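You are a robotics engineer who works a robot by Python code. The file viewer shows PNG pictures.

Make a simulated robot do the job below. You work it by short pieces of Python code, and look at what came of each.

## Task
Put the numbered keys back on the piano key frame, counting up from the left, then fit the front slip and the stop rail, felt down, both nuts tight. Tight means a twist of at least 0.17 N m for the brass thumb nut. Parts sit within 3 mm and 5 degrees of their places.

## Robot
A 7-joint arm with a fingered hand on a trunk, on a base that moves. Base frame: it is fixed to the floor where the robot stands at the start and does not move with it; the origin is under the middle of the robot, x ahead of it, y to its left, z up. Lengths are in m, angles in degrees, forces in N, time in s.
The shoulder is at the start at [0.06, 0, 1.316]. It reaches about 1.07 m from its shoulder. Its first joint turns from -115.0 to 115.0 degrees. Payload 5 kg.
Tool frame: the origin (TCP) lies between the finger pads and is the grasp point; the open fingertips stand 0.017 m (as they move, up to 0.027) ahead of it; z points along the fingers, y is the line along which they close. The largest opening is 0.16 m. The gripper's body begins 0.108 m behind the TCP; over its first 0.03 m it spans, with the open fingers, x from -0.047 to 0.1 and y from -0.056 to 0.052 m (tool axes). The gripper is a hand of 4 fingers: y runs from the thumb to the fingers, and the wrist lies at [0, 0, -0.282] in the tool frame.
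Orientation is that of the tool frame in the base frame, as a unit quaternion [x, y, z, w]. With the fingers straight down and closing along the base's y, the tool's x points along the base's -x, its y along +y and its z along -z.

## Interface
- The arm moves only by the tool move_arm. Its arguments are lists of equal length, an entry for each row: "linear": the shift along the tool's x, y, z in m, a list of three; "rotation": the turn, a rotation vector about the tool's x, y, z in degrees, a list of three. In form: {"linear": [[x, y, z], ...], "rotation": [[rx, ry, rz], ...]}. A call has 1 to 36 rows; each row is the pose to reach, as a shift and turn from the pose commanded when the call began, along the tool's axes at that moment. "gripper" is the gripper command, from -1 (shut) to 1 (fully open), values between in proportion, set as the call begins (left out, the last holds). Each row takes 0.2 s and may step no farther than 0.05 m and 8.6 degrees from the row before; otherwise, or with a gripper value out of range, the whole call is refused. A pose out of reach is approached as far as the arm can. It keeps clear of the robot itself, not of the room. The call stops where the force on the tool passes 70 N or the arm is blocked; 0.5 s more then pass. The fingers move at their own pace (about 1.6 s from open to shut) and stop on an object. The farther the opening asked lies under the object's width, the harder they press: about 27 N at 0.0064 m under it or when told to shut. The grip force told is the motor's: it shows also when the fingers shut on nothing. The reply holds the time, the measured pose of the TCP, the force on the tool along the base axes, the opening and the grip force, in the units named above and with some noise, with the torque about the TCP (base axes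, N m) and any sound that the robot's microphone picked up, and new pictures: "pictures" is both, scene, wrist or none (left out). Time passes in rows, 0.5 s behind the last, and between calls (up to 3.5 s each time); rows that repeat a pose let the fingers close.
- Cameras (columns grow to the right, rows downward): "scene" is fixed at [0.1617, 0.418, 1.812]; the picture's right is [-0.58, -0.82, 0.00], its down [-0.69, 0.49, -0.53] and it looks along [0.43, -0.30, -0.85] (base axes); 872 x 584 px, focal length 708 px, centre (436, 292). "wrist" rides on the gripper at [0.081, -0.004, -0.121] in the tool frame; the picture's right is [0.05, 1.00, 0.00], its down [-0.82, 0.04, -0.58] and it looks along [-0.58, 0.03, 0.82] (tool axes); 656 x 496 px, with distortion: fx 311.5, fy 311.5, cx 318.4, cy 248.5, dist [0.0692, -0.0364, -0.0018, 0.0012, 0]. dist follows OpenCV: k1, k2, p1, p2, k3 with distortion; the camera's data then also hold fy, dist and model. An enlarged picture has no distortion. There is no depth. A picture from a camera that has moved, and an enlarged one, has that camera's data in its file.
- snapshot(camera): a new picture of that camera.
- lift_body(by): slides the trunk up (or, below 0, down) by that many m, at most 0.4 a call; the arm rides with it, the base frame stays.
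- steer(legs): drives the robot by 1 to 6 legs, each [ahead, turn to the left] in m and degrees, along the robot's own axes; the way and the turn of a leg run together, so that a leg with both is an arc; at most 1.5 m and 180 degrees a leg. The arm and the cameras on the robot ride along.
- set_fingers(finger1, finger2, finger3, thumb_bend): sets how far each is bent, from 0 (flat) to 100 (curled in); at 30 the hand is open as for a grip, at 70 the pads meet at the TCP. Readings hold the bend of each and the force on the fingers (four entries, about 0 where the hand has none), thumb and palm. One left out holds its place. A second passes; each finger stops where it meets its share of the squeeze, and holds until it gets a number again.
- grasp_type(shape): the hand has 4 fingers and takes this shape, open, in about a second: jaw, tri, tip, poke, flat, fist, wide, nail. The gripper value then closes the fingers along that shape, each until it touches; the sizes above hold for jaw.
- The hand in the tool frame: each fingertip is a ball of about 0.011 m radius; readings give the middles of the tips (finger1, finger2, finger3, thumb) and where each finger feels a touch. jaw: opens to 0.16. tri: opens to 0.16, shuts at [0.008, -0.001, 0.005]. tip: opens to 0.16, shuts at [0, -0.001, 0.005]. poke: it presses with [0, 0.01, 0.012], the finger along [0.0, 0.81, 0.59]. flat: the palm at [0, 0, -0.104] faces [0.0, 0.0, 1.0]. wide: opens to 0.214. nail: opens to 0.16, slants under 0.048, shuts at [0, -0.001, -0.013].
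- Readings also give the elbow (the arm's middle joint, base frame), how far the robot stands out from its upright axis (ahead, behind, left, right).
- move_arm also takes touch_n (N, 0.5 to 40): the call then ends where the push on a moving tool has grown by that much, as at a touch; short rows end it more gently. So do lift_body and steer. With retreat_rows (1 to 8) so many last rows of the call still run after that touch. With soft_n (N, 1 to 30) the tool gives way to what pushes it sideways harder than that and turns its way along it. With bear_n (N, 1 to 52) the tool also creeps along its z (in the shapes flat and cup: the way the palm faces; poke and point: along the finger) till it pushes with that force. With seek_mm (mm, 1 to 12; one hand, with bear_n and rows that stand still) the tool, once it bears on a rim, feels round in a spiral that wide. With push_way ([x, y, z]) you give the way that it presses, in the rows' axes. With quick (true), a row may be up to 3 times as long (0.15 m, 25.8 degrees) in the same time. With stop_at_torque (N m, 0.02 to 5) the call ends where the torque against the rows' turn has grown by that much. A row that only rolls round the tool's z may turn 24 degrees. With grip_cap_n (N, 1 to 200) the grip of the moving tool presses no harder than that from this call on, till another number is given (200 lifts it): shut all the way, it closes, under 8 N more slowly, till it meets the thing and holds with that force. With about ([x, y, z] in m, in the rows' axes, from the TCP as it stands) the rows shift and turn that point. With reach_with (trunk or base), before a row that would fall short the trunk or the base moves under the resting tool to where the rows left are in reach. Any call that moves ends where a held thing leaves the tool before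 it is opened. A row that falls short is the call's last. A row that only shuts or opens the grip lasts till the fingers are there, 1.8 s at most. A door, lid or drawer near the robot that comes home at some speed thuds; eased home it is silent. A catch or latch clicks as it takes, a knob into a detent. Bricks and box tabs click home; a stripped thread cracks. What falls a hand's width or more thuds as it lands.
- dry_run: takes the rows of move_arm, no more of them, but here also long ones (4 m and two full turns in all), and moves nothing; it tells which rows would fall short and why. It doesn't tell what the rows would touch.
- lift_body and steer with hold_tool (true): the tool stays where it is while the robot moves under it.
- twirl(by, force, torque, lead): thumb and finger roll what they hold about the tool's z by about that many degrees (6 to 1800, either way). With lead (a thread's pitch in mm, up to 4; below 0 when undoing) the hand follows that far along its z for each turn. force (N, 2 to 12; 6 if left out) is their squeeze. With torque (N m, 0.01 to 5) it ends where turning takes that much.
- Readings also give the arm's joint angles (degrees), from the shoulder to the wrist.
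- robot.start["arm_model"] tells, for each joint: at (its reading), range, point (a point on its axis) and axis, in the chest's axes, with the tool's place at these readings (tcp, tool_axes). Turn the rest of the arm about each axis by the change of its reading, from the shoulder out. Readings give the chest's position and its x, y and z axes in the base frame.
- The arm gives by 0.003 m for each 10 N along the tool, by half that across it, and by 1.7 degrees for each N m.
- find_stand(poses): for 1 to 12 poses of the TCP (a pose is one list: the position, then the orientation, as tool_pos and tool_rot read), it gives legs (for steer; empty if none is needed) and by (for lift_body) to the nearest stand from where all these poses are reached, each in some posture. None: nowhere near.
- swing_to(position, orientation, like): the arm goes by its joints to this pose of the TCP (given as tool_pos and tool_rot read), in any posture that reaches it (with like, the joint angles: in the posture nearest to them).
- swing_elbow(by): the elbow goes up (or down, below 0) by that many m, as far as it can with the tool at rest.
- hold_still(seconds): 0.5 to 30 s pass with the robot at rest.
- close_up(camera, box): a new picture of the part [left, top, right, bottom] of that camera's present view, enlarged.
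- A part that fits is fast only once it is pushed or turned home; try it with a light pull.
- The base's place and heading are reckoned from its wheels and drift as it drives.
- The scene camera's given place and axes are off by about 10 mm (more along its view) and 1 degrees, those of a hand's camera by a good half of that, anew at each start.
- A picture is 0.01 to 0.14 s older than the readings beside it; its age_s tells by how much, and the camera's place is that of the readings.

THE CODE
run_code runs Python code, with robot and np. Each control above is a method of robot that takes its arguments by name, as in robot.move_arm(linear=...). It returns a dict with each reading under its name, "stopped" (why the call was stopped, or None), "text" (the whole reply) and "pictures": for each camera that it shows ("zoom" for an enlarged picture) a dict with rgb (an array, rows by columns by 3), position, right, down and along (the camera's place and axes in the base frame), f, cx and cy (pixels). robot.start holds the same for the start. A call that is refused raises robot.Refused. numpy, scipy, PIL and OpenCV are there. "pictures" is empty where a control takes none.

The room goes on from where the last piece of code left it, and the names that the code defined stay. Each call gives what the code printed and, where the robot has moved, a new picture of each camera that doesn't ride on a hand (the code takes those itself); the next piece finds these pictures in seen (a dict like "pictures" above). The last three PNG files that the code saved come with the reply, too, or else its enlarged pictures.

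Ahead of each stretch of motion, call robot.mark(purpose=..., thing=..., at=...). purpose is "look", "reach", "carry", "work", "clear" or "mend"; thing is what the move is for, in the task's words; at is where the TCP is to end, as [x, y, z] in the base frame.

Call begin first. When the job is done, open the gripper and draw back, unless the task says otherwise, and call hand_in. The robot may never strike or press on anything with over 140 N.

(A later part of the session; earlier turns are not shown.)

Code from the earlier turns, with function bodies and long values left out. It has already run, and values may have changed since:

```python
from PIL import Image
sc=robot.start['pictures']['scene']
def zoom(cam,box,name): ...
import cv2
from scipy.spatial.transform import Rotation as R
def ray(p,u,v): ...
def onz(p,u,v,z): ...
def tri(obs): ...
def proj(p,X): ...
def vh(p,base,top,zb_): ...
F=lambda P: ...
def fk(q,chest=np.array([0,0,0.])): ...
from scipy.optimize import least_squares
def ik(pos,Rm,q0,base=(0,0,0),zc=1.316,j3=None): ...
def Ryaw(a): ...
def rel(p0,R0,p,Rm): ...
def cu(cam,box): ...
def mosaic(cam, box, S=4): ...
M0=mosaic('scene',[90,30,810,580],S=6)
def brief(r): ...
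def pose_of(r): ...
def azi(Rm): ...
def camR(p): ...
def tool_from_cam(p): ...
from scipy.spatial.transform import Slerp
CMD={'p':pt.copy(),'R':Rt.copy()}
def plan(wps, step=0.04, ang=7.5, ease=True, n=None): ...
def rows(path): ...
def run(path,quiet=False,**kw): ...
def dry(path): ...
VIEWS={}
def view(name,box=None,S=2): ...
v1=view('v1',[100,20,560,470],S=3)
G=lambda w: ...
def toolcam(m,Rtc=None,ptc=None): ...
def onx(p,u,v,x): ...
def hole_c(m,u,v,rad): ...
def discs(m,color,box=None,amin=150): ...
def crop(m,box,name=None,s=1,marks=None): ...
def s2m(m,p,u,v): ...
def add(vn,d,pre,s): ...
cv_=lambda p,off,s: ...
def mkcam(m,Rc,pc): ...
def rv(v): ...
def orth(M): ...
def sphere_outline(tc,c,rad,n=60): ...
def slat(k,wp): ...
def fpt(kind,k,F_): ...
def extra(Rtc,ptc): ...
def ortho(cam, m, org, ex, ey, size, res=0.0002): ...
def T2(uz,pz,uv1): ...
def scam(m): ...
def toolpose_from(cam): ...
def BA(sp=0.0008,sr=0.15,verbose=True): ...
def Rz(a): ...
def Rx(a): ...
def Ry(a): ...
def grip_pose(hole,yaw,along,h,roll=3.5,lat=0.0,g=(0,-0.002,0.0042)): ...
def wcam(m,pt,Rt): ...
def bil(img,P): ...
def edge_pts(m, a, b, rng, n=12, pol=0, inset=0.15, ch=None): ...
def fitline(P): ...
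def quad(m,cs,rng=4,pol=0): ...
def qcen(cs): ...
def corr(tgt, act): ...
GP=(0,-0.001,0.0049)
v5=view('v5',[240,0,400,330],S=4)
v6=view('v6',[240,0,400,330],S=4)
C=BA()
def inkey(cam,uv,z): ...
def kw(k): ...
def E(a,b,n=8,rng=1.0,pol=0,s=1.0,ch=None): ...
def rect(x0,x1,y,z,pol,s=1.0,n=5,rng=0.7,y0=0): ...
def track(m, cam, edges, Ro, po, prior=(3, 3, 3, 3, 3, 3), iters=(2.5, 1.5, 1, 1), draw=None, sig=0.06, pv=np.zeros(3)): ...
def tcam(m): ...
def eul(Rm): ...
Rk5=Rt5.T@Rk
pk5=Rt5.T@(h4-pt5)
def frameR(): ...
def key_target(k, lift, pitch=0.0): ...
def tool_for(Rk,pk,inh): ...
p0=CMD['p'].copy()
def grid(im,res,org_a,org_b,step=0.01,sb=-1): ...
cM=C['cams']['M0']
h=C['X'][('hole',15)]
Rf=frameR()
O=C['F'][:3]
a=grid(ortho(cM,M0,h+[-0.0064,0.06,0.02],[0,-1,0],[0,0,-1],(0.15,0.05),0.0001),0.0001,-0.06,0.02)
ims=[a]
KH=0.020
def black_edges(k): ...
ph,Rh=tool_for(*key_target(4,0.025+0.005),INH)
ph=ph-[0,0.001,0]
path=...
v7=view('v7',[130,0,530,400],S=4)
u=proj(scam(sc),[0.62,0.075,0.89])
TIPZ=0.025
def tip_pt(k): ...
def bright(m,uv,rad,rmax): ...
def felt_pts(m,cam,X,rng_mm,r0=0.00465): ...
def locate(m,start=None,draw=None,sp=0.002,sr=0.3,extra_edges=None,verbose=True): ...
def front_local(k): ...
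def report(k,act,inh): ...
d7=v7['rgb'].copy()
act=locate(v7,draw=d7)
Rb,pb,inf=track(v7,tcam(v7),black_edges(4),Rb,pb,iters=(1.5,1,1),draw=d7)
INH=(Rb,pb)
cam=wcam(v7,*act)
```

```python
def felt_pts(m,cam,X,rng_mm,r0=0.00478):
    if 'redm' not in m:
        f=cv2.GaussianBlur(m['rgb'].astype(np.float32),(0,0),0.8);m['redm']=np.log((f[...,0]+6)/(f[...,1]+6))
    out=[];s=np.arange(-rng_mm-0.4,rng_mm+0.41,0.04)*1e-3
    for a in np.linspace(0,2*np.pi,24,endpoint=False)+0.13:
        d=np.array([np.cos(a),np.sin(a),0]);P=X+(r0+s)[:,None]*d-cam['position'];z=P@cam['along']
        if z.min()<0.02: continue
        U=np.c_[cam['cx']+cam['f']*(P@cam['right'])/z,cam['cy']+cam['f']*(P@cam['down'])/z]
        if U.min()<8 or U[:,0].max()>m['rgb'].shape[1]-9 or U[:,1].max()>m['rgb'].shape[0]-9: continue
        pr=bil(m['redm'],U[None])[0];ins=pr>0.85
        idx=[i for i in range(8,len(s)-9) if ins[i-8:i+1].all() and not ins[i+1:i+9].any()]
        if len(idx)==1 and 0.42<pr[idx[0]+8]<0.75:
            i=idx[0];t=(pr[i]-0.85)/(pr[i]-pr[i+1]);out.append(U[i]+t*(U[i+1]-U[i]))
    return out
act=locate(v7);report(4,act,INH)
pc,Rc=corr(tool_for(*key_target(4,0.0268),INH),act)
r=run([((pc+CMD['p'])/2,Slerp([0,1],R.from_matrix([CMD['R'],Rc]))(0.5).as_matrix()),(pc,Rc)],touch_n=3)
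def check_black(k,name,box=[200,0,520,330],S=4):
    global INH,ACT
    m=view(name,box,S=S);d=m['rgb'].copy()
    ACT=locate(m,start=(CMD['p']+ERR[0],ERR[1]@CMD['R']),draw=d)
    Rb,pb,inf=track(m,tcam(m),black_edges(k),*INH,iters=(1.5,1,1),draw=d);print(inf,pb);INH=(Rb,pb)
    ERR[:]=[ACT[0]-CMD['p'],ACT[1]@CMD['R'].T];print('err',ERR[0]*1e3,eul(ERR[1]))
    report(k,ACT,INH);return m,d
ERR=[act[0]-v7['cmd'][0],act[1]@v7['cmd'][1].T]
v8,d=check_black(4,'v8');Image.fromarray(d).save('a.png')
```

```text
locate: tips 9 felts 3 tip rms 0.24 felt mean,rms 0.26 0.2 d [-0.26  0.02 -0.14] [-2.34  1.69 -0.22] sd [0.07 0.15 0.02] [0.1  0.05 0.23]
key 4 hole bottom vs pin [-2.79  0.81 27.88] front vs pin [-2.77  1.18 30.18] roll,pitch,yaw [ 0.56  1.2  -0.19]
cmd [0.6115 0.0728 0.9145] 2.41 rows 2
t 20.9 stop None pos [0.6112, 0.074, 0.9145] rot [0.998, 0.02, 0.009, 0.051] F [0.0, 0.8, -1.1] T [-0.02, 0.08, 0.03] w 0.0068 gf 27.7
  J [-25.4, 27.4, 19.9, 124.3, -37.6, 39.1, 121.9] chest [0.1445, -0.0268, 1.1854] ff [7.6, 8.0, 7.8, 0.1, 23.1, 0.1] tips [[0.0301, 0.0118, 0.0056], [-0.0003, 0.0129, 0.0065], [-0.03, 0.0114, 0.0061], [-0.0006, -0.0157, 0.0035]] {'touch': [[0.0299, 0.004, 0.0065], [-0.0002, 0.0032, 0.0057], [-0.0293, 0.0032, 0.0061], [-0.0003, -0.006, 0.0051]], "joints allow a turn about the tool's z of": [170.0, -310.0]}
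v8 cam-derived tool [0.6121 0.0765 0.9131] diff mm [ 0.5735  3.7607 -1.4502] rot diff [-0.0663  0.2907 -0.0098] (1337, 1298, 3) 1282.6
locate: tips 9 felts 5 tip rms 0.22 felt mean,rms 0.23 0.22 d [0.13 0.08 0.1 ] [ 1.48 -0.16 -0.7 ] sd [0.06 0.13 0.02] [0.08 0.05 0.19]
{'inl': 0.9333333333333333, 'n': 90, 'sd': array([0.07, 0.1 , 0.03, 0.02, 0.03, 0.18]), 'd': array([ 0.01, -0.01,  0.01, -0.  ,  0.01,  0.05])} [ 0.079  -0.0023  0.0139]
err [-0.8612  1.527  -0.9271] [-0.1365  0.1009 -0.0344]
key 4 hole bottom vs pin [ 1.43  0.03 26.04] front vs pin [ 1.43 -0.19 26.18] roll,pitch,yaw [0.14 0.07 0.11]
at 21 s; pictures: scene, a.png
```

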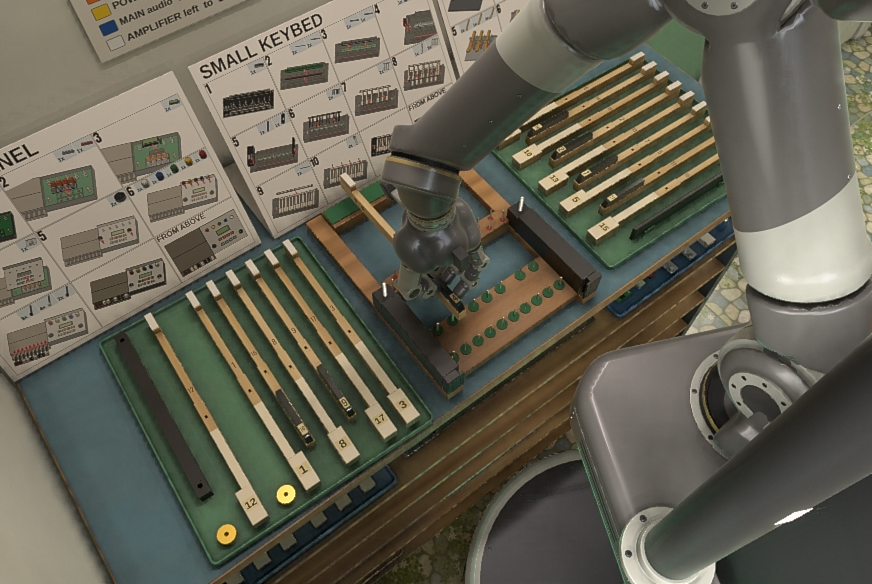

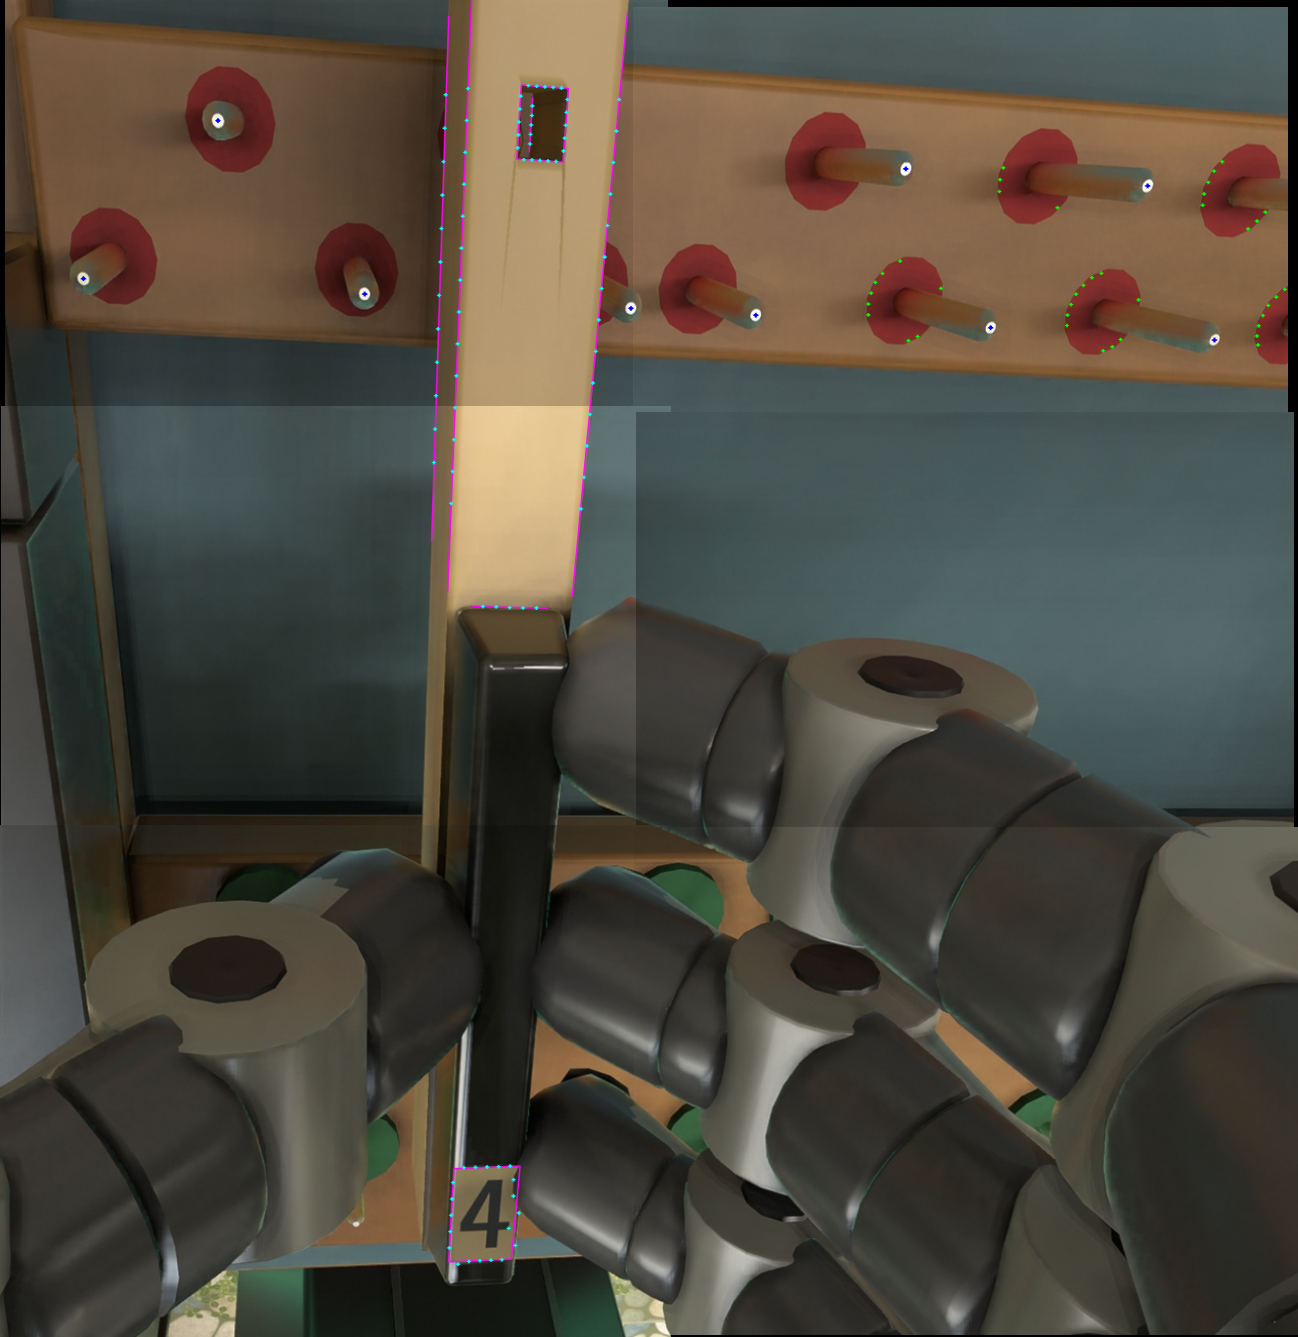

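```python
def aim(k,lift,pitch=0.0): return corr(tool_for(*key_target(k,lift,pitch),INH),(CMD['p']+ERR[0],ERR[1]@CMD['R']))
pc,Rc=aim(4,0.0125);pc1,_=aim(4,0.025)
r=run([(pc1,Rc),(pc1-[0,0,0.003],Rc),(pc+[0,0,0.004],Rc),(pc,Rc)],touch_n=3)
v9,d=check_black(4,'v9');Image.fromarray(d[:700]).save('a.png')
```

```text
cmd [0.61   0.073  0.9009] 2.3 rows 4
t 22.1 stop None pos [0.6108, 0.0743, 0.9002] rot [0.998, 0.019, 0.011, 0.052] F [-0.1, 0.6, -1.4] T [-0.03, 0.08, -0.03] w 0.0068 gf 26.8
  J [-27.0, 29.0, 18.4, 124.6, -38.8, 37.0, 124.7] chest [0.1446, -0.0268, 1.1854] ff [7.8, 8.1, 8.1, 0.0, 23.9, 0.0] tips [[0.0301, 0.0118, 0.0056], [-0.0001, 0.0114, 0.0059], [-0.03, 0.0114, 0.0061], [-0.0006, -0.0157, 0.0035]] {'touch': [[0.03, 0.0041, 0.0062], [0.0, 0.0039, 0.0063], [-0.0303, 0.0025, 0.0059], [-0.0003, -0.0059, 0.0048]], "joints allow a turn about the tool's z of": [160.0, -310.0]}
v9 cam-derived tool [0.6099 0.0756 0.9001] diff mm [-0.1057  2.6453 -0.8494] rot diff [-0.2676  0.1862 -0.0179] (1337, 1298, 3) 1282.6
locate: tips 9 felts 3 tip rms 0.13 felt mean,rms 0.16 0.28 d [-0.09 -0.07 -0.02] [-0.01 -0.06 -0.43] sd [0.09 0.13 0.03] [0.05 0.05 0.2 ]
{'inl': 0.9090909090909091, 'n': 88, 'sd': array([0.11, 0.11, 0.03, 0.02, 0.03, 0.19]), 'd': array([-0.13, -0.04,  0.15,  0.  ,  0.21,  0.08])} [ 0.079  -0.0025  0.0138]
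err [-0.8742  1.4713 -1.355 ] [-0.231   0.0289 -0.0523]
key 4 hole bottom vs pin [ 0.04  0.03 12.25] front vs pin [ 0.04 -0.21 12.04] roll,pitch,yaw [-0.22 -0.11  0.13]
at 22 s; pictures: scene, a.png
```

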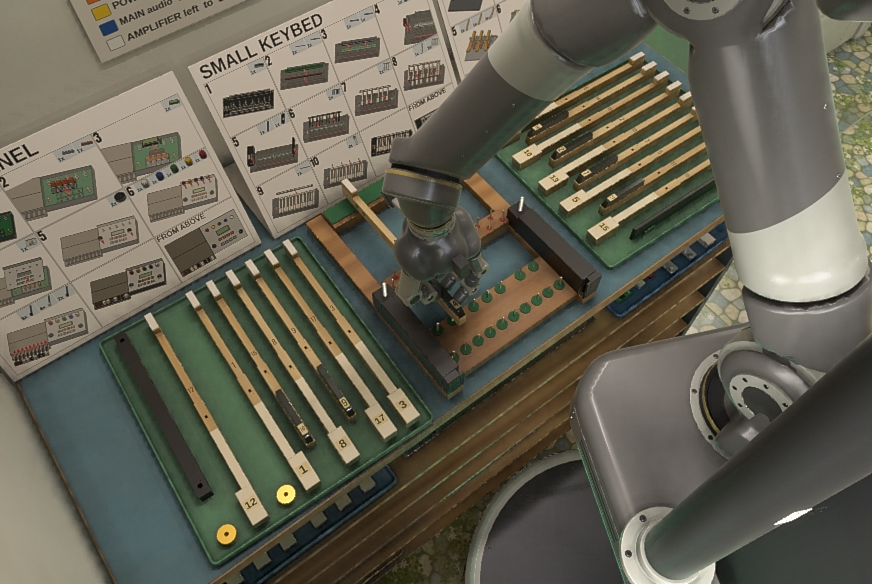

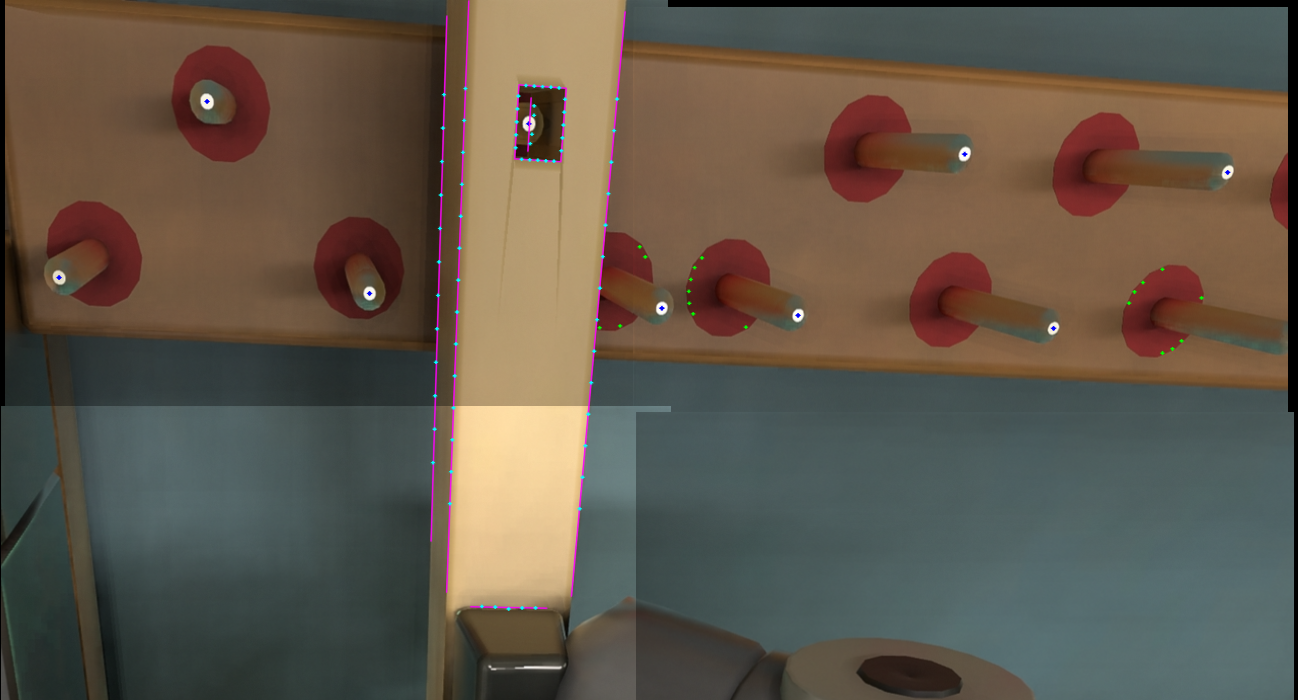

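```python
pc,Rc=aim(4,0.0008);pc1,_=aim(4,0.009)
r=run([(pc1,Rc),((pc+pc1)/2,Rc),(pc,Rc)],touch_n=3)
v10,d=check_black(4,'v10');Image.fromarray(d[:700]).save('a.png')
u=proj(scam(sc),[0.62,0.075,0.89]);zs=zoom('scene',[int(u[0]-75),int(u[1]-50),int(u[0]+75),int(u[1]+55)],'b.png')
```

```text
cmd [0.61   0.073  0.8896] 2.17 rows 3
t 23.0 stop None pos [0.6115, 0.0744, 0.889] rot [0.998, 0.019, 0.011, 0.052] F [0.6, -0.7, 0.1] T [-0.02, 0.11, -0.03] w 0.0068 gf 27.2
  J [-27.9, 30.4, 17.4, 124.5, -39.5, 35.5, 126.1] chest [0.1447, -0.0268, 1.1854] ff [7.8, 8.2, 8.0, 0.1, 23.9, 0.0] tips [[0.0301, 0.0118, 0.0056], [-0.0001, 0.0114, 0.0059], [-0.03, 0.0114, 0.0061], [-0.0006, -0.0157, 0.0035]] {'touch': [[0.0308, 0.0041, 0.0057], [0.0001, 0.0042, 0.007], [-0.0305, 0.003, 0.0067], [0.0001, -0.0063, 0.0046]], "joints allow a turn about the tool's z of": [160.0, -310.0]}
v10 cam-derived tool [0.6103 0.0747 0.8892] diff mm [ 0.2839  1.7579 -0.4167] rot diff [-0.4652  0.0228  0.1224] (1337, 1298, 3) 1282.6
locate: tips 8 felts 2 tip rms 0.17 felt mean,rms 0.06 0.47 d [-0.22 -0.09  0.21] [0.08 0.1  0.39] sd [0.1  0.18 0.03] [0.04 0.05 0.24]
{'inl': 0.9325842696629213, 'n': 89, 'sd': array([0.07, 0.11, 0.03, 0.02, 0.03, 0.18]), 'd': array([ 0.01,  0.03,  0.01, -0.  , -0.  , -0.05])} [ 0.079  -0.0025  0.0139]
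err [-0.7923  1.572  -0.9676] [-0.4467 -0.0648  0.1623]
key 4 hole bottom vs pin [0.12 0.27 1.26] front vs pin [ 0.12 -0.16  1.14] roll,pitch,yaw [-0.2  -0.06  0.23]
at 23 s; pictures: scene, a.png, b.png
```

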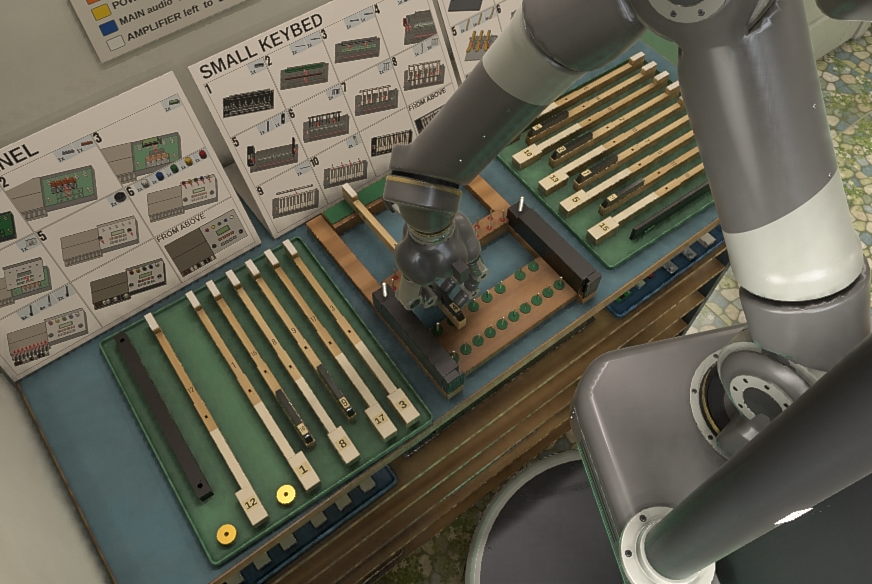

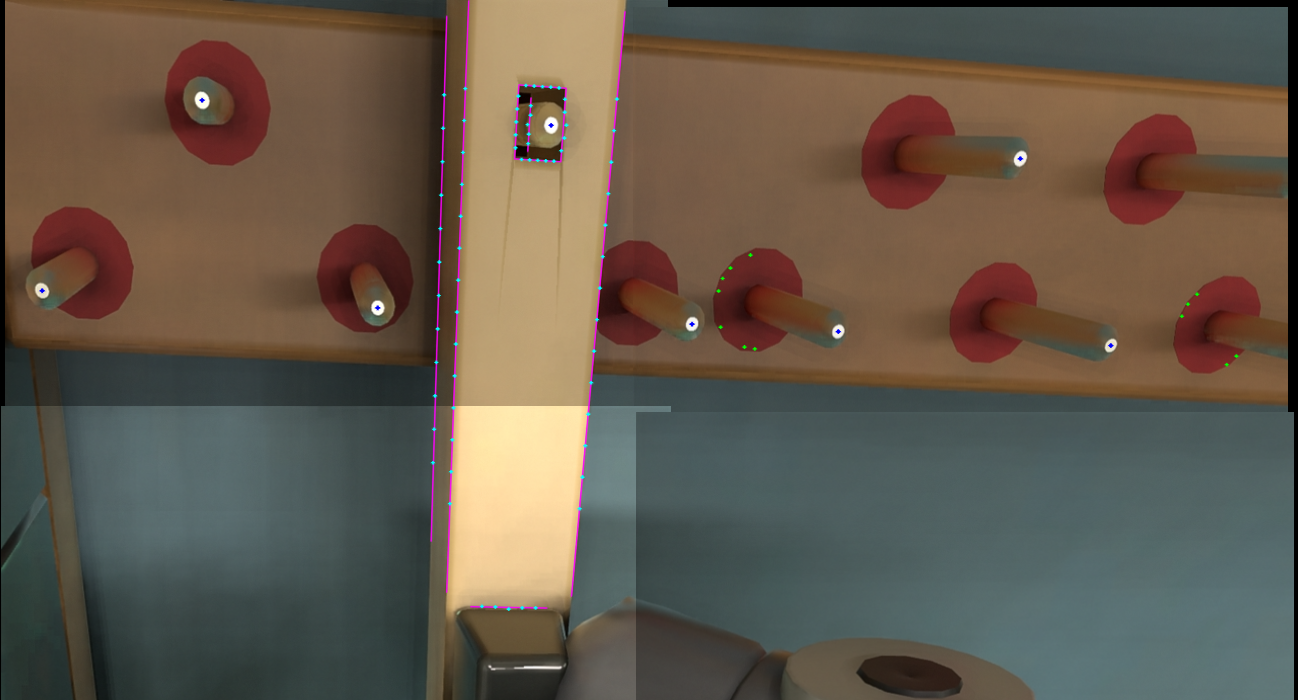

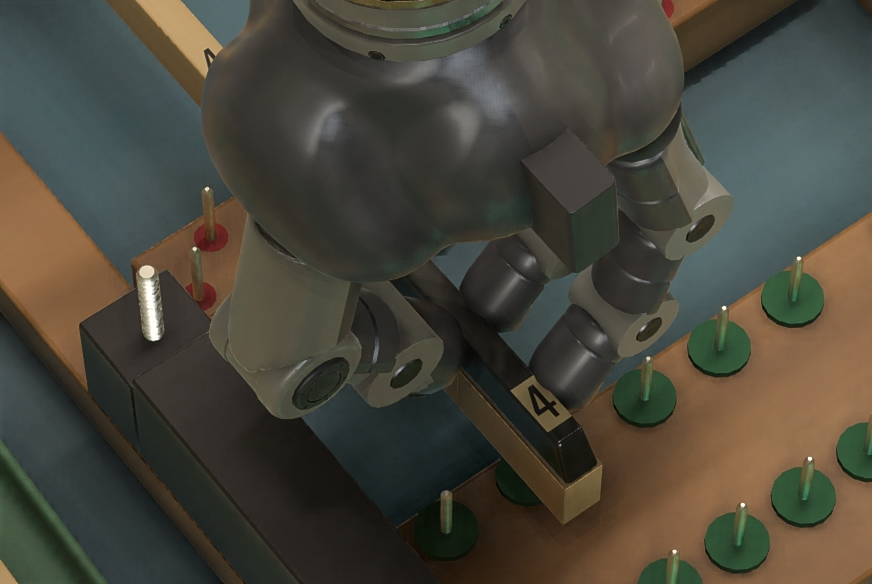

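```python
def release(k,w=0.015):
    robot.mark(purpose='clear',thing='key %d'%k,at=[float(x) for x in CMD['p']+[0,0,0.03]])
    return run([(CMD['p'],CMD['R'])],gripper=G(w))
r=release(4)
def tray_yaw(k): return -0.42 if C['X'][('hole',k)][1]>0 else -90.3
def pre_black(k,up=0.020):
    p,Rm=grip_pose(C['X'][('hole',k)],tray_yaw(k),-0.079,0.0123-0.003,g=GP);return p+[0,0,up],Rm
def slerp(Ra_,Rb_,t): return Slerp([0,1],R.from_matrix([Ra_,Rb_]))(t).as_matrix()
def arc(p1,R1,ztop,up0=0.02,up1=0.012,a=0.22,b=0.25,step=0.042):
    p0,R0_=CMD['p'].copy(),CMD['R'].copy();d=p1-p0;d[2]=0;L=np.linalg.norm(d)
    w=[(p0+[0,0,up0],R0_)]
    for t,rt in ((a,max(0,a-0.08)),(1-b,min(1,1-b+0.1))):
        q=p0+d*t;q[2]=ztop;w.append((q,slerp(R0_,R1,rt)))
    w+=[(p1+[0,0,up1],R1),(p1,R1)]
    return plan(w,step=step)
p1,R1=pre_black(2)
path=arc(p1-[0,0.0005,0],R1,0.945,up0=0.028);print(np.array([p for p,_ in path]));dry(path)
m=view('v11',[200,0,520,330],S=4);Image.fromarray(m['rgb']).save('a.png')
```

```text
cmd [0.61   0.073  0.8896] 2.17 rows 1
t 24.2 stop None pos [0.6115, 0.0746, 0.8891] rot [0.999, 0.02, 0.008, 0.05] F [-0.2, 0.6, 0.3] T [-0.02, 0.06, 0.01] w 0.0157 gf 0.0
  J [-27.3, 30.5, 17.9, 124.3, -39.0, 35.8, 125.2] chest [0.1445, -0.027, 1.1854] ff [0.0, 0.0, 0.1, 0.0, 0.1, 0.1] tips [[0.0295, 0.0189, 0.0055], [-0.0006, 0.018, 0.0055], [-0.03, 0.0164, 0.0053], [0.0007, -0.0206, 0.0038]] {'mean force': [-0.12, -0.09, -0.34], "joints allow a turn about the tool's z of": [160.0, -310.0]}
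[[ 0.61    0.073   0.9124]
 [ 0.6151  0.0573  0.9311]
 [ 0.6292  0.0144  0.9423]
 [ 0.6405 -0.0201  0.945 ]
 [ 0.6486 -0.0448  0.945 ]
 [ 0.6558 -0.0668  0.945 ]
 [ 0.6624 -0.0869  0.945 ]
 [ 0.6685 -0.1057  0.945 ]
 [ 0.6745 -0.1239  0.945 ]
 [ 0.6805 -0.1422  0.945 ]
 [ 0.6868 -0.1614  0.945 ]
 [ 0.6936 -0.1821  0.945 ]
 [ 0.7011 -0.205   0.945 ]
 [ 0.7101 -0.2327  0.9436]
 [ 0.7234 -0.2731  0.9308]
 [ 0.7348 -0.3081  0.9088]
 [ 0.7378 -0.317   0.8908]
 [ 0.7378 -0.317   0.8794]]
18 every row is in reach
fingertips at the last pose, as now bent (base frame): [[0.72, -0.346, 0.875], [0.72, -0.316, 0.875], [0.721, -0.286, 0.874], [0.758, -0.316, 0.874]]
v11 cam-derived tool [0.6097 0.0758 0.8889] diff mm [-0.3194  2.7907 -0.7277] rot diff [-0.1243  0.317   0.1889] (1337, 1298, 3) 1282.6
at 24 s; pictures: scene, a.png
```

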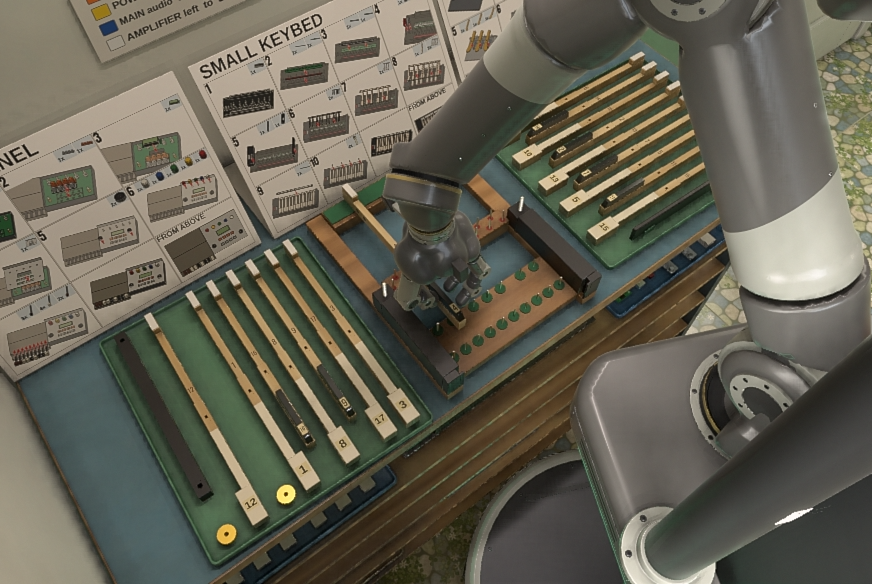

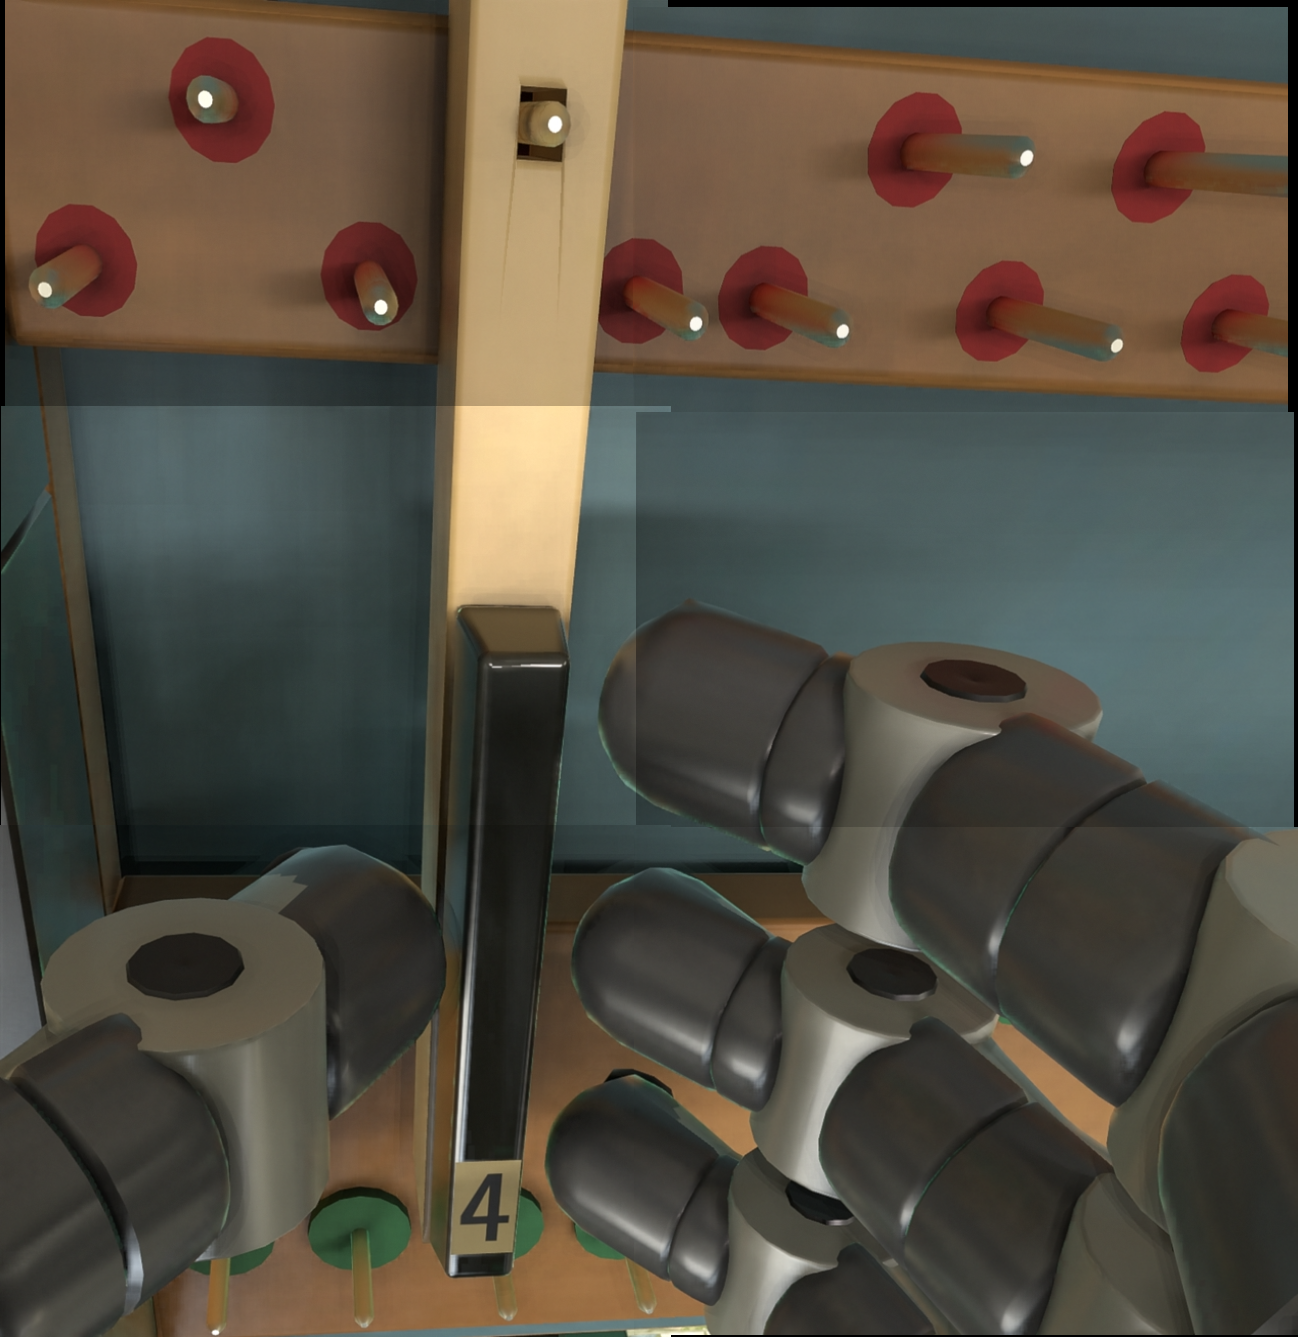

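```python
a_=locate(m,start=(CMD['p']+ERR[0],ERR[1]@CMD['R']));Rb,pb,inf=track(m,tcam(m),black_edges(4),*INH,iters=(1.5,1,1));print(inf);report(4,a_,(Rb,pb))
robot.mark(purpose='reach',thing='key 2',at=[float(x) for x in p1-[0,0,0.02]])
r=run(path)
def find_black(k,name):
    # where the key lies in the tool frame, before the grip
    m=view(name,[240,0,400,330],S=4);d=m['rgb'].copy();tc=tcam(m)
    pt,Rt=tool_from_cam(m['raw']);pt=(pt+CMD['p'])/2;Rt=CMD['R']
    h=C['X'][('hole',k)];Rk=Rt.T@Rz(tray_yaw(k));pk=Rt.T@(h-pt)
    q=hole_c(m,*proj(tc,pk),75)
    if q is not None: pk=onz(tc,*q,pk[2])
    Rb,pb,inf=track(m,tc,black_edges(k),Rk,pk,prior=(0.4,0.3,2,3,3,3),draw=d);print(inf,pb)
    return m,d,(Rb,pb)
m,d,KT=find_black(2,'v12');Image.fromarray(d).save('a.png')
```

```text
locate: tips 8 felts 3 tip rms 0.22 felt mean,rms 0.04 0.35 d [0.24 0.28 0.01] [-0.05  0.21 -0.03] sd [0.1  0.15 0.03] [0.03 0.05 0.21]
{'inl': 0.9325842696629213, 'n': 89, 'sd': array([0.09, 0.1 , 0.03, 0.02, 0.03, 0.18]), 'd': array([-0.21, -0.28, -0.03, -0.03, -0.25, -0.73])}
key 4 hole bottom vs pin [-0.01  0.32  0.13] front vs pin [-0.01 -0.08 -0.01] roll,pitch,yaw [-0.16 -0.07  0.21]
cmd [ 0.7378 -0.317   0.8794] -90.3 rows 18
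t 28.3 stop None pos [0.7395, -0.318, 0.8804] rot [-0.704, 0.709, 0.022, -0.022] F [0.3, 0.3, 0.3] T [0.01, 0.03, 0.03] w 0.0139 gf 0.0
  J [2.8, 48.1, -0.5, 87.4, -16.4, 55.8, 141.1] chest [0.1445, -0.0271, 1.1849] ff [0.0, 0.0, 0.0, 0.0, 0.0, 0.1] tips [[0.0299, 0.0176, 0.0069], [-0.0006, 0.018, 0.0055], [-0.03, 0.0164, 0.0053], [0.0007, -0.0206, 0.0038]] {"joints allow a turn about the tool's z of": [110.0, -340.0]}
v12 cam-derived tool [ 0.739  -0.3167  0.8792] diff mm [ 1.2529  0.3314 -0.1871] rot diff [ 0.0484  0.081  -0.1802] (1320, 662, 3) 1265.0
{'inl': 0.9873417721518988, 'n': 79, 'sd': array([0.07, 0.13, 0.02, 0.03, 0.02, 0.23]), 'd': array([ 0.13,  0.03,  0.22,  0.33, -0.79,  0.33])} [ 0.0788 -0.0052  0.0338]
at 28 s; pictures: scene, a.png
```

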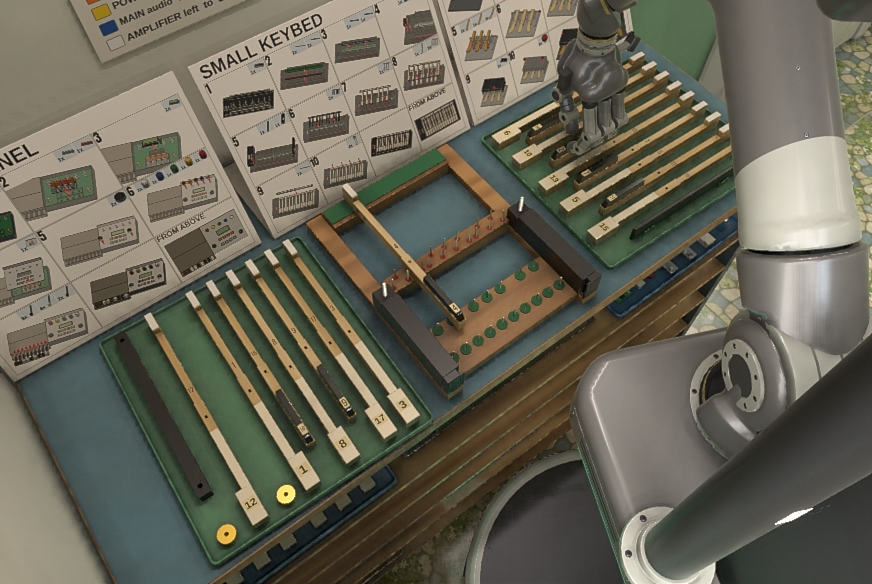

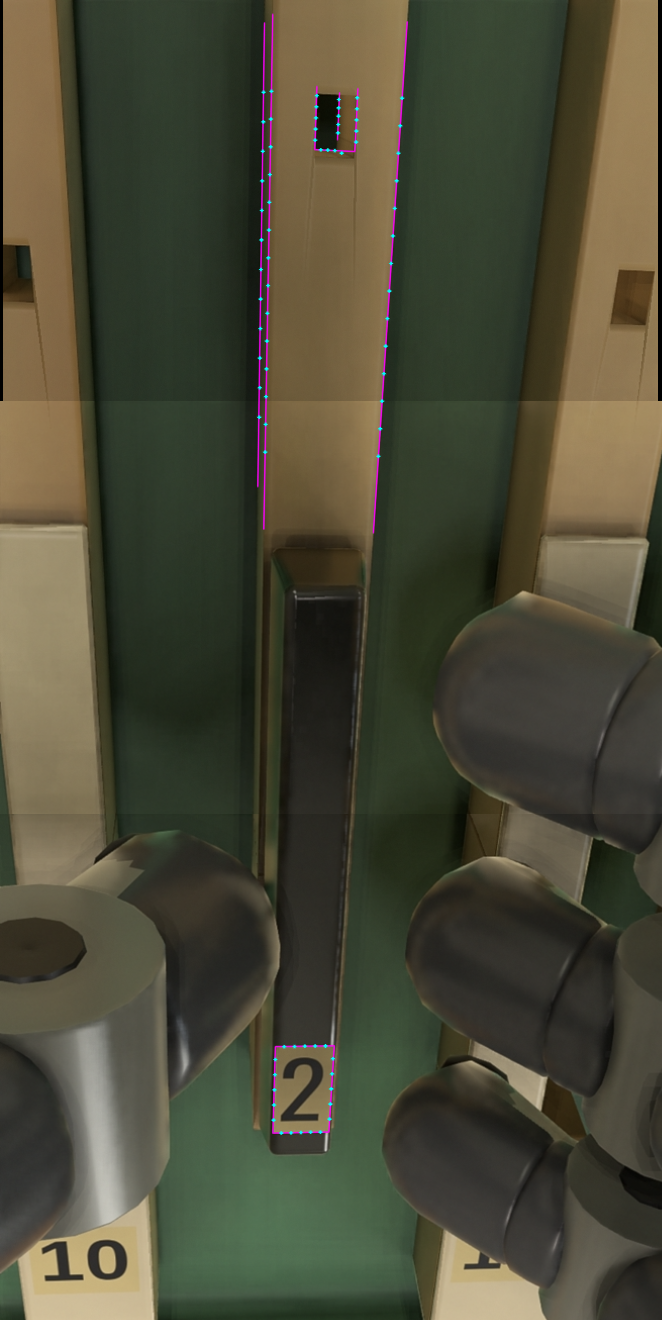

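```python
def track_best(m,cam,edges,Ro,po,offs,draw=None,**kw):
    best=None
    for o in offs:
        Rb,pb,inf=track(m,cam,edges,Ro,po+Ro@(np.array(o)*1e-3),**kw)
        s=inf['inl']*inf['n']
        if best is None or s>best[0]: best=(s,Rb,pb)
    kw['iters']=(1,1)
    return track(m,cam,edges,best[1],best[2],draw=draw,**kw)
d=m['rgb'].copy()
Rb,pb,inf=track_best(m,tcam(m),black_edges(2),*KT,[(-1.2,0,0),(0,0,0),(1.2,0,0)],prior=(0.4,0.3,2,3,3,3),draw=d,iters=(1.5,1,1));print(inf,pb);KT=(Rb,pb)
add('v12',{2:proj(tcam(m),pb)},'hole',0.5)
add('v12',{13:qcen(quad(m,[(618,270),(655,270),(648,325),(611,324)],3))},'hole',0.7)
add('v12',{2:proj(tcam(m),pb+Rb@[-0.11507,0,0.01223])},'lab',0.7)
l1=quad(v1,[(968,420),(1003,424),(986,482),(953,478)],4);print(l1);add('v1',{2:qcen(l1)},'lab',0.8)
for nm in('v7','v10'):
    for X,q,_ in VIEWS[nm]['tips_found']:
        k=int(np.argmin([np.linalg.norm(tip_pt(j)-X) for j in range(1,18)]))+1;add(nm,{k:q},'tip',0.5)
    for X,P in VIEWS[nm]['fel']: pass
add('v7',{'L':(61.25,434.98)},'stud',0.7)
_f=fpt
def fpt(kind,k,F_):
    return _f('red',k,F_)+[0,0,0.025] if kind=='tip' else _f(kind,k,F_)
Cold=C;C=BA()
for k in (2,4,9,11,15,6): print(k,C['X'][('hole',k)],(C['X'][('hole',k)]-Cold['X'][('hole',k)])*1e3)
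Image.fromarray(d).save('a.png')
```

```text
{'inl': 0.9882352941176471, 'n': 85, 'sd': array([0.07, 0.13, 0.02, 0.02, 0.02, 0.24]), 'd': array([-0.  , -0.05,  0.  ,  0.  ,  0.01,  0.08])} [ 0.0782 -0.0052  0.0337]
[[ 971.7628  418.551 ]
 [1002.9474  422.845 ]
 [ 982.4633  481.4233]
 [ 952.4413  477.3718]]
cost 21.961146951792685 n 376
scene d [ 0.0823  0.4271 -0.2018] [  2.5557 -12.3565 -13.4662] 
wrist d [-0.6537 -0.0171  0.1719] [-0.4919 -5.2604  2.6978] sd [0.0945 0.1249 0.1036] [0.5031 0.413  0.744 ]
frame [ 0.6769  0.0095  0.8551  0.029   0.0137  0.014   0.1474  0.0962  0.0236  0.     -0.0114] 1.6598661949036368 zhole 0.8451806323196163
v1 [-0.0405 -0.0329 -0.0362] [0.507  0.0288 1.0913]
v10 [0.0303 0.0083 0.0363] [-0.464   0.0024 -0.3321]
v12 [-0.018   0.0256 -0.0052] [-1.5608 -0.1743  0.1343]
v2 [ 0.0025 -0.0433  0.0359] [ 1.3293  0.5043 -0.0462]
v3 [-0.0564  0.013  -0.1193] [ 0.3272 -0.2464 -0.9183]
v4 [ 0.0151 -0.0324  0.026 ] [-0.1921 -0.2453  0.4478]
v5 [0.0151 0.0525 0.0564] [-0.6881  0.2289 -0.1613]
v7 [ 0.0023 -0.0314 -0.0075] [ 0.5834 -0.0307 -0.0863]
2 [ 0.7396 -0.3952  0.8452] [1.5826 0.3907 0.0871]
4 [0.6576 0.415  0.8452] [ 0.0359 -0.324   0.0251]
9 [0.668  0.283  0.8452] [ 0.2962 -0.2194  0.0304]
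11 [ 0.6074 -0.3949  0.8452] [1.6892 0.0987 0.0347]
15 [ 0.5743 -0.3808  0.8452] [1.6827 0.0244 0.03  ]
6 [ 0.8391 -0.3815  0.8452] [1.5967 0.486  0.0332]
at 28 s; pictures: a.png
```

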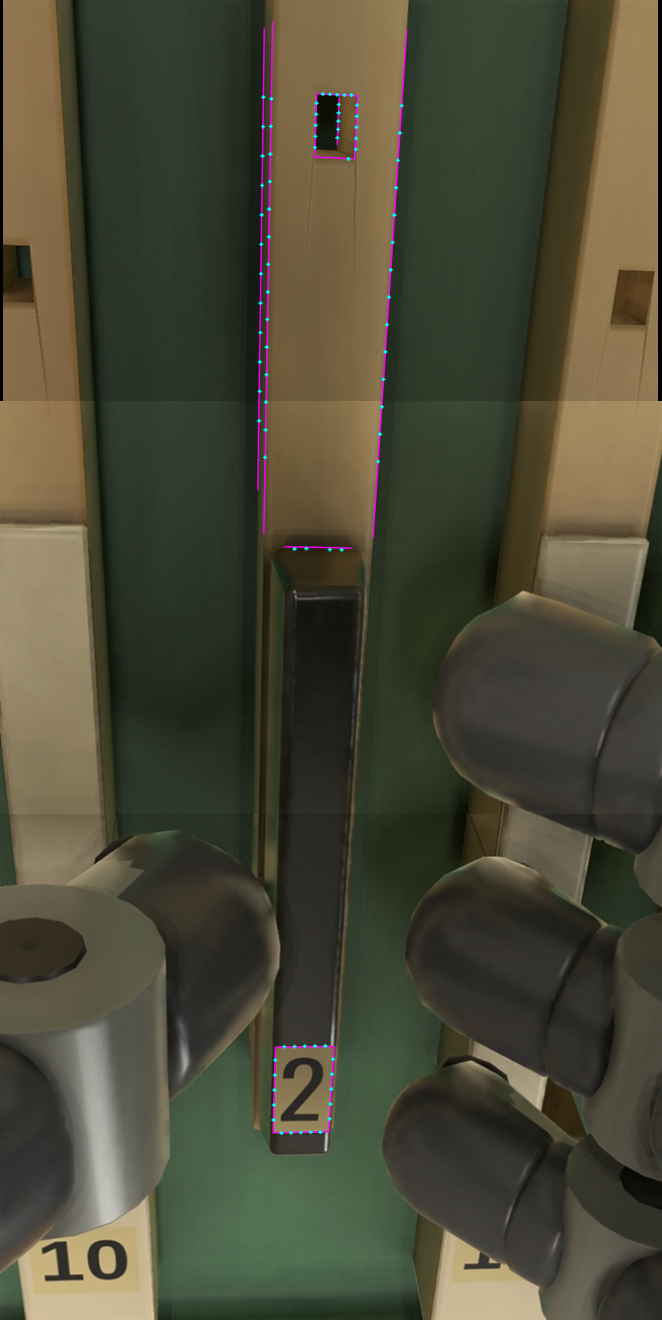

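```python
def grip_cmd(KT,along,h,roll=3.5,lat=0.0):
    # key pose by the commanded tool pose; only its yaw is trusted, it lies flat
    pk=CMD['p']+CMD['R']@KT[1];Rk=CMD['R']@KT[0]
    yaw=np.degrees(np.arctan2(Rk[1,0],Rk[0,0]))
    return grip_pose(pk,yaw,along,h,roll=roll,lat=lat,g=GP)
def descend_close(k,KT,along,h,roll=3.5,lat=0.0,close=True):
    pc,Rc=grip_cmd(KT,along,h,roll,lat);dz=CMD['p'][2]-pc[2];print('shift',(pc-CMD['p'])*1e3)
    pk=CMD['p']+CMD['R']@KT[1];Rk=CMD['R']@KT[0]
    r=run([(pc+[0,0,dz*0.62],Rc),(pc+[0,0,dz*0.2],Rc),(pc,Rc)],touch_n=4)
    return (CMD['R'].T@Rk,CMD['R'].T@(pk-CMD['p'])),r
def track_black(m,k,start,draw=None,prior=(3,3,3,3,3,3),wide=True):
    offs=[(0,0,0),(-1.2,0,0),(1.2,0,0)]+([(0,1.5,0),(0,-1.5,0),(-1.2,1.2,0),(1.2,-1.2,0),(-1.2,-1.2,0),(1.2,1.2,0)] if wide else [])
    Rb,pb,inf=track_best(m,tcam(m),black_edges(k),*start,offs,prior=prior,draw=draw,iters=(1.5,1,1))
    print('key in tool',(pb*1e3).round(2),eul(Ryaw(0).T@Rb).round(2),'inl %.2f n %d'%(inf['inl'],inf['n']),'| centre at tips y %.2f'%(1e3*(pb+Rb@[-pb[0],0,pb[2]-0.0049])[1]))
    return Rb,pb
KT=track_black(m,2,KT,prior=(0.4,0.3,2,3,3,3),wide=False)
K2,r=descend_close(2,KT,-0.079,0.0123-0.0035)
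m=view('v13',[240,0,400,330],S=4);d=m['rgb'].copy();K2=track_black(m,2,K2,draw=d);Image.fromarray(d).save('a.png')
```

```text
key in tool [78.26 -4.98 33.77] [ 3.63 -0.49  0.36] inl 0.99 n 85 | centre at tips y -2.66
shift [  1.6767   0.7203 -20.2584]
cmd [ 0.7394 -0.3163  0.8591] -89.91 rows 3
t 29.6 stop None pos [0.7396, -0.316, 0.8581] rot [0.707, -0.706, -0.021, 0.022] F [-0.3, -0.8, -0.2] T [-0.03, 0.03, 0.01] w 0.014 gf 0.0
  J [2.6, 50.3, -0.6, 87.0, -15.7, 53.5, 141.4] chest [0.1446, -0.0272, 1.1849] ff [0.0, 0.1, 0.0, 0.0, 0.2, 0.0] tips [[0.0299, 0.0176, 0.0069], [-0.0006, 0.018, 0.0055], [-0.03, 0.0164, 0.0053], [0.0005, -0.0196, 0.0038]] {"joints allow a turn about the tool's z of": [100.0, -340.0]}
v13 cam-derived tool [ 0.74   -0.3152  0.8579] diff mm [ 0.5561  1.1202 -1.2357] rot diff [ 0.0477  0.0457 -0.0765] (1320, 662, 3) 1265.0
key in tool [79.46 -1.52 12.89] [ 3.59 -0.07 -0.15] inl 0.93 n 88 | centre at tips y -1.23
at 30 s; pictures: scene, a.png
```

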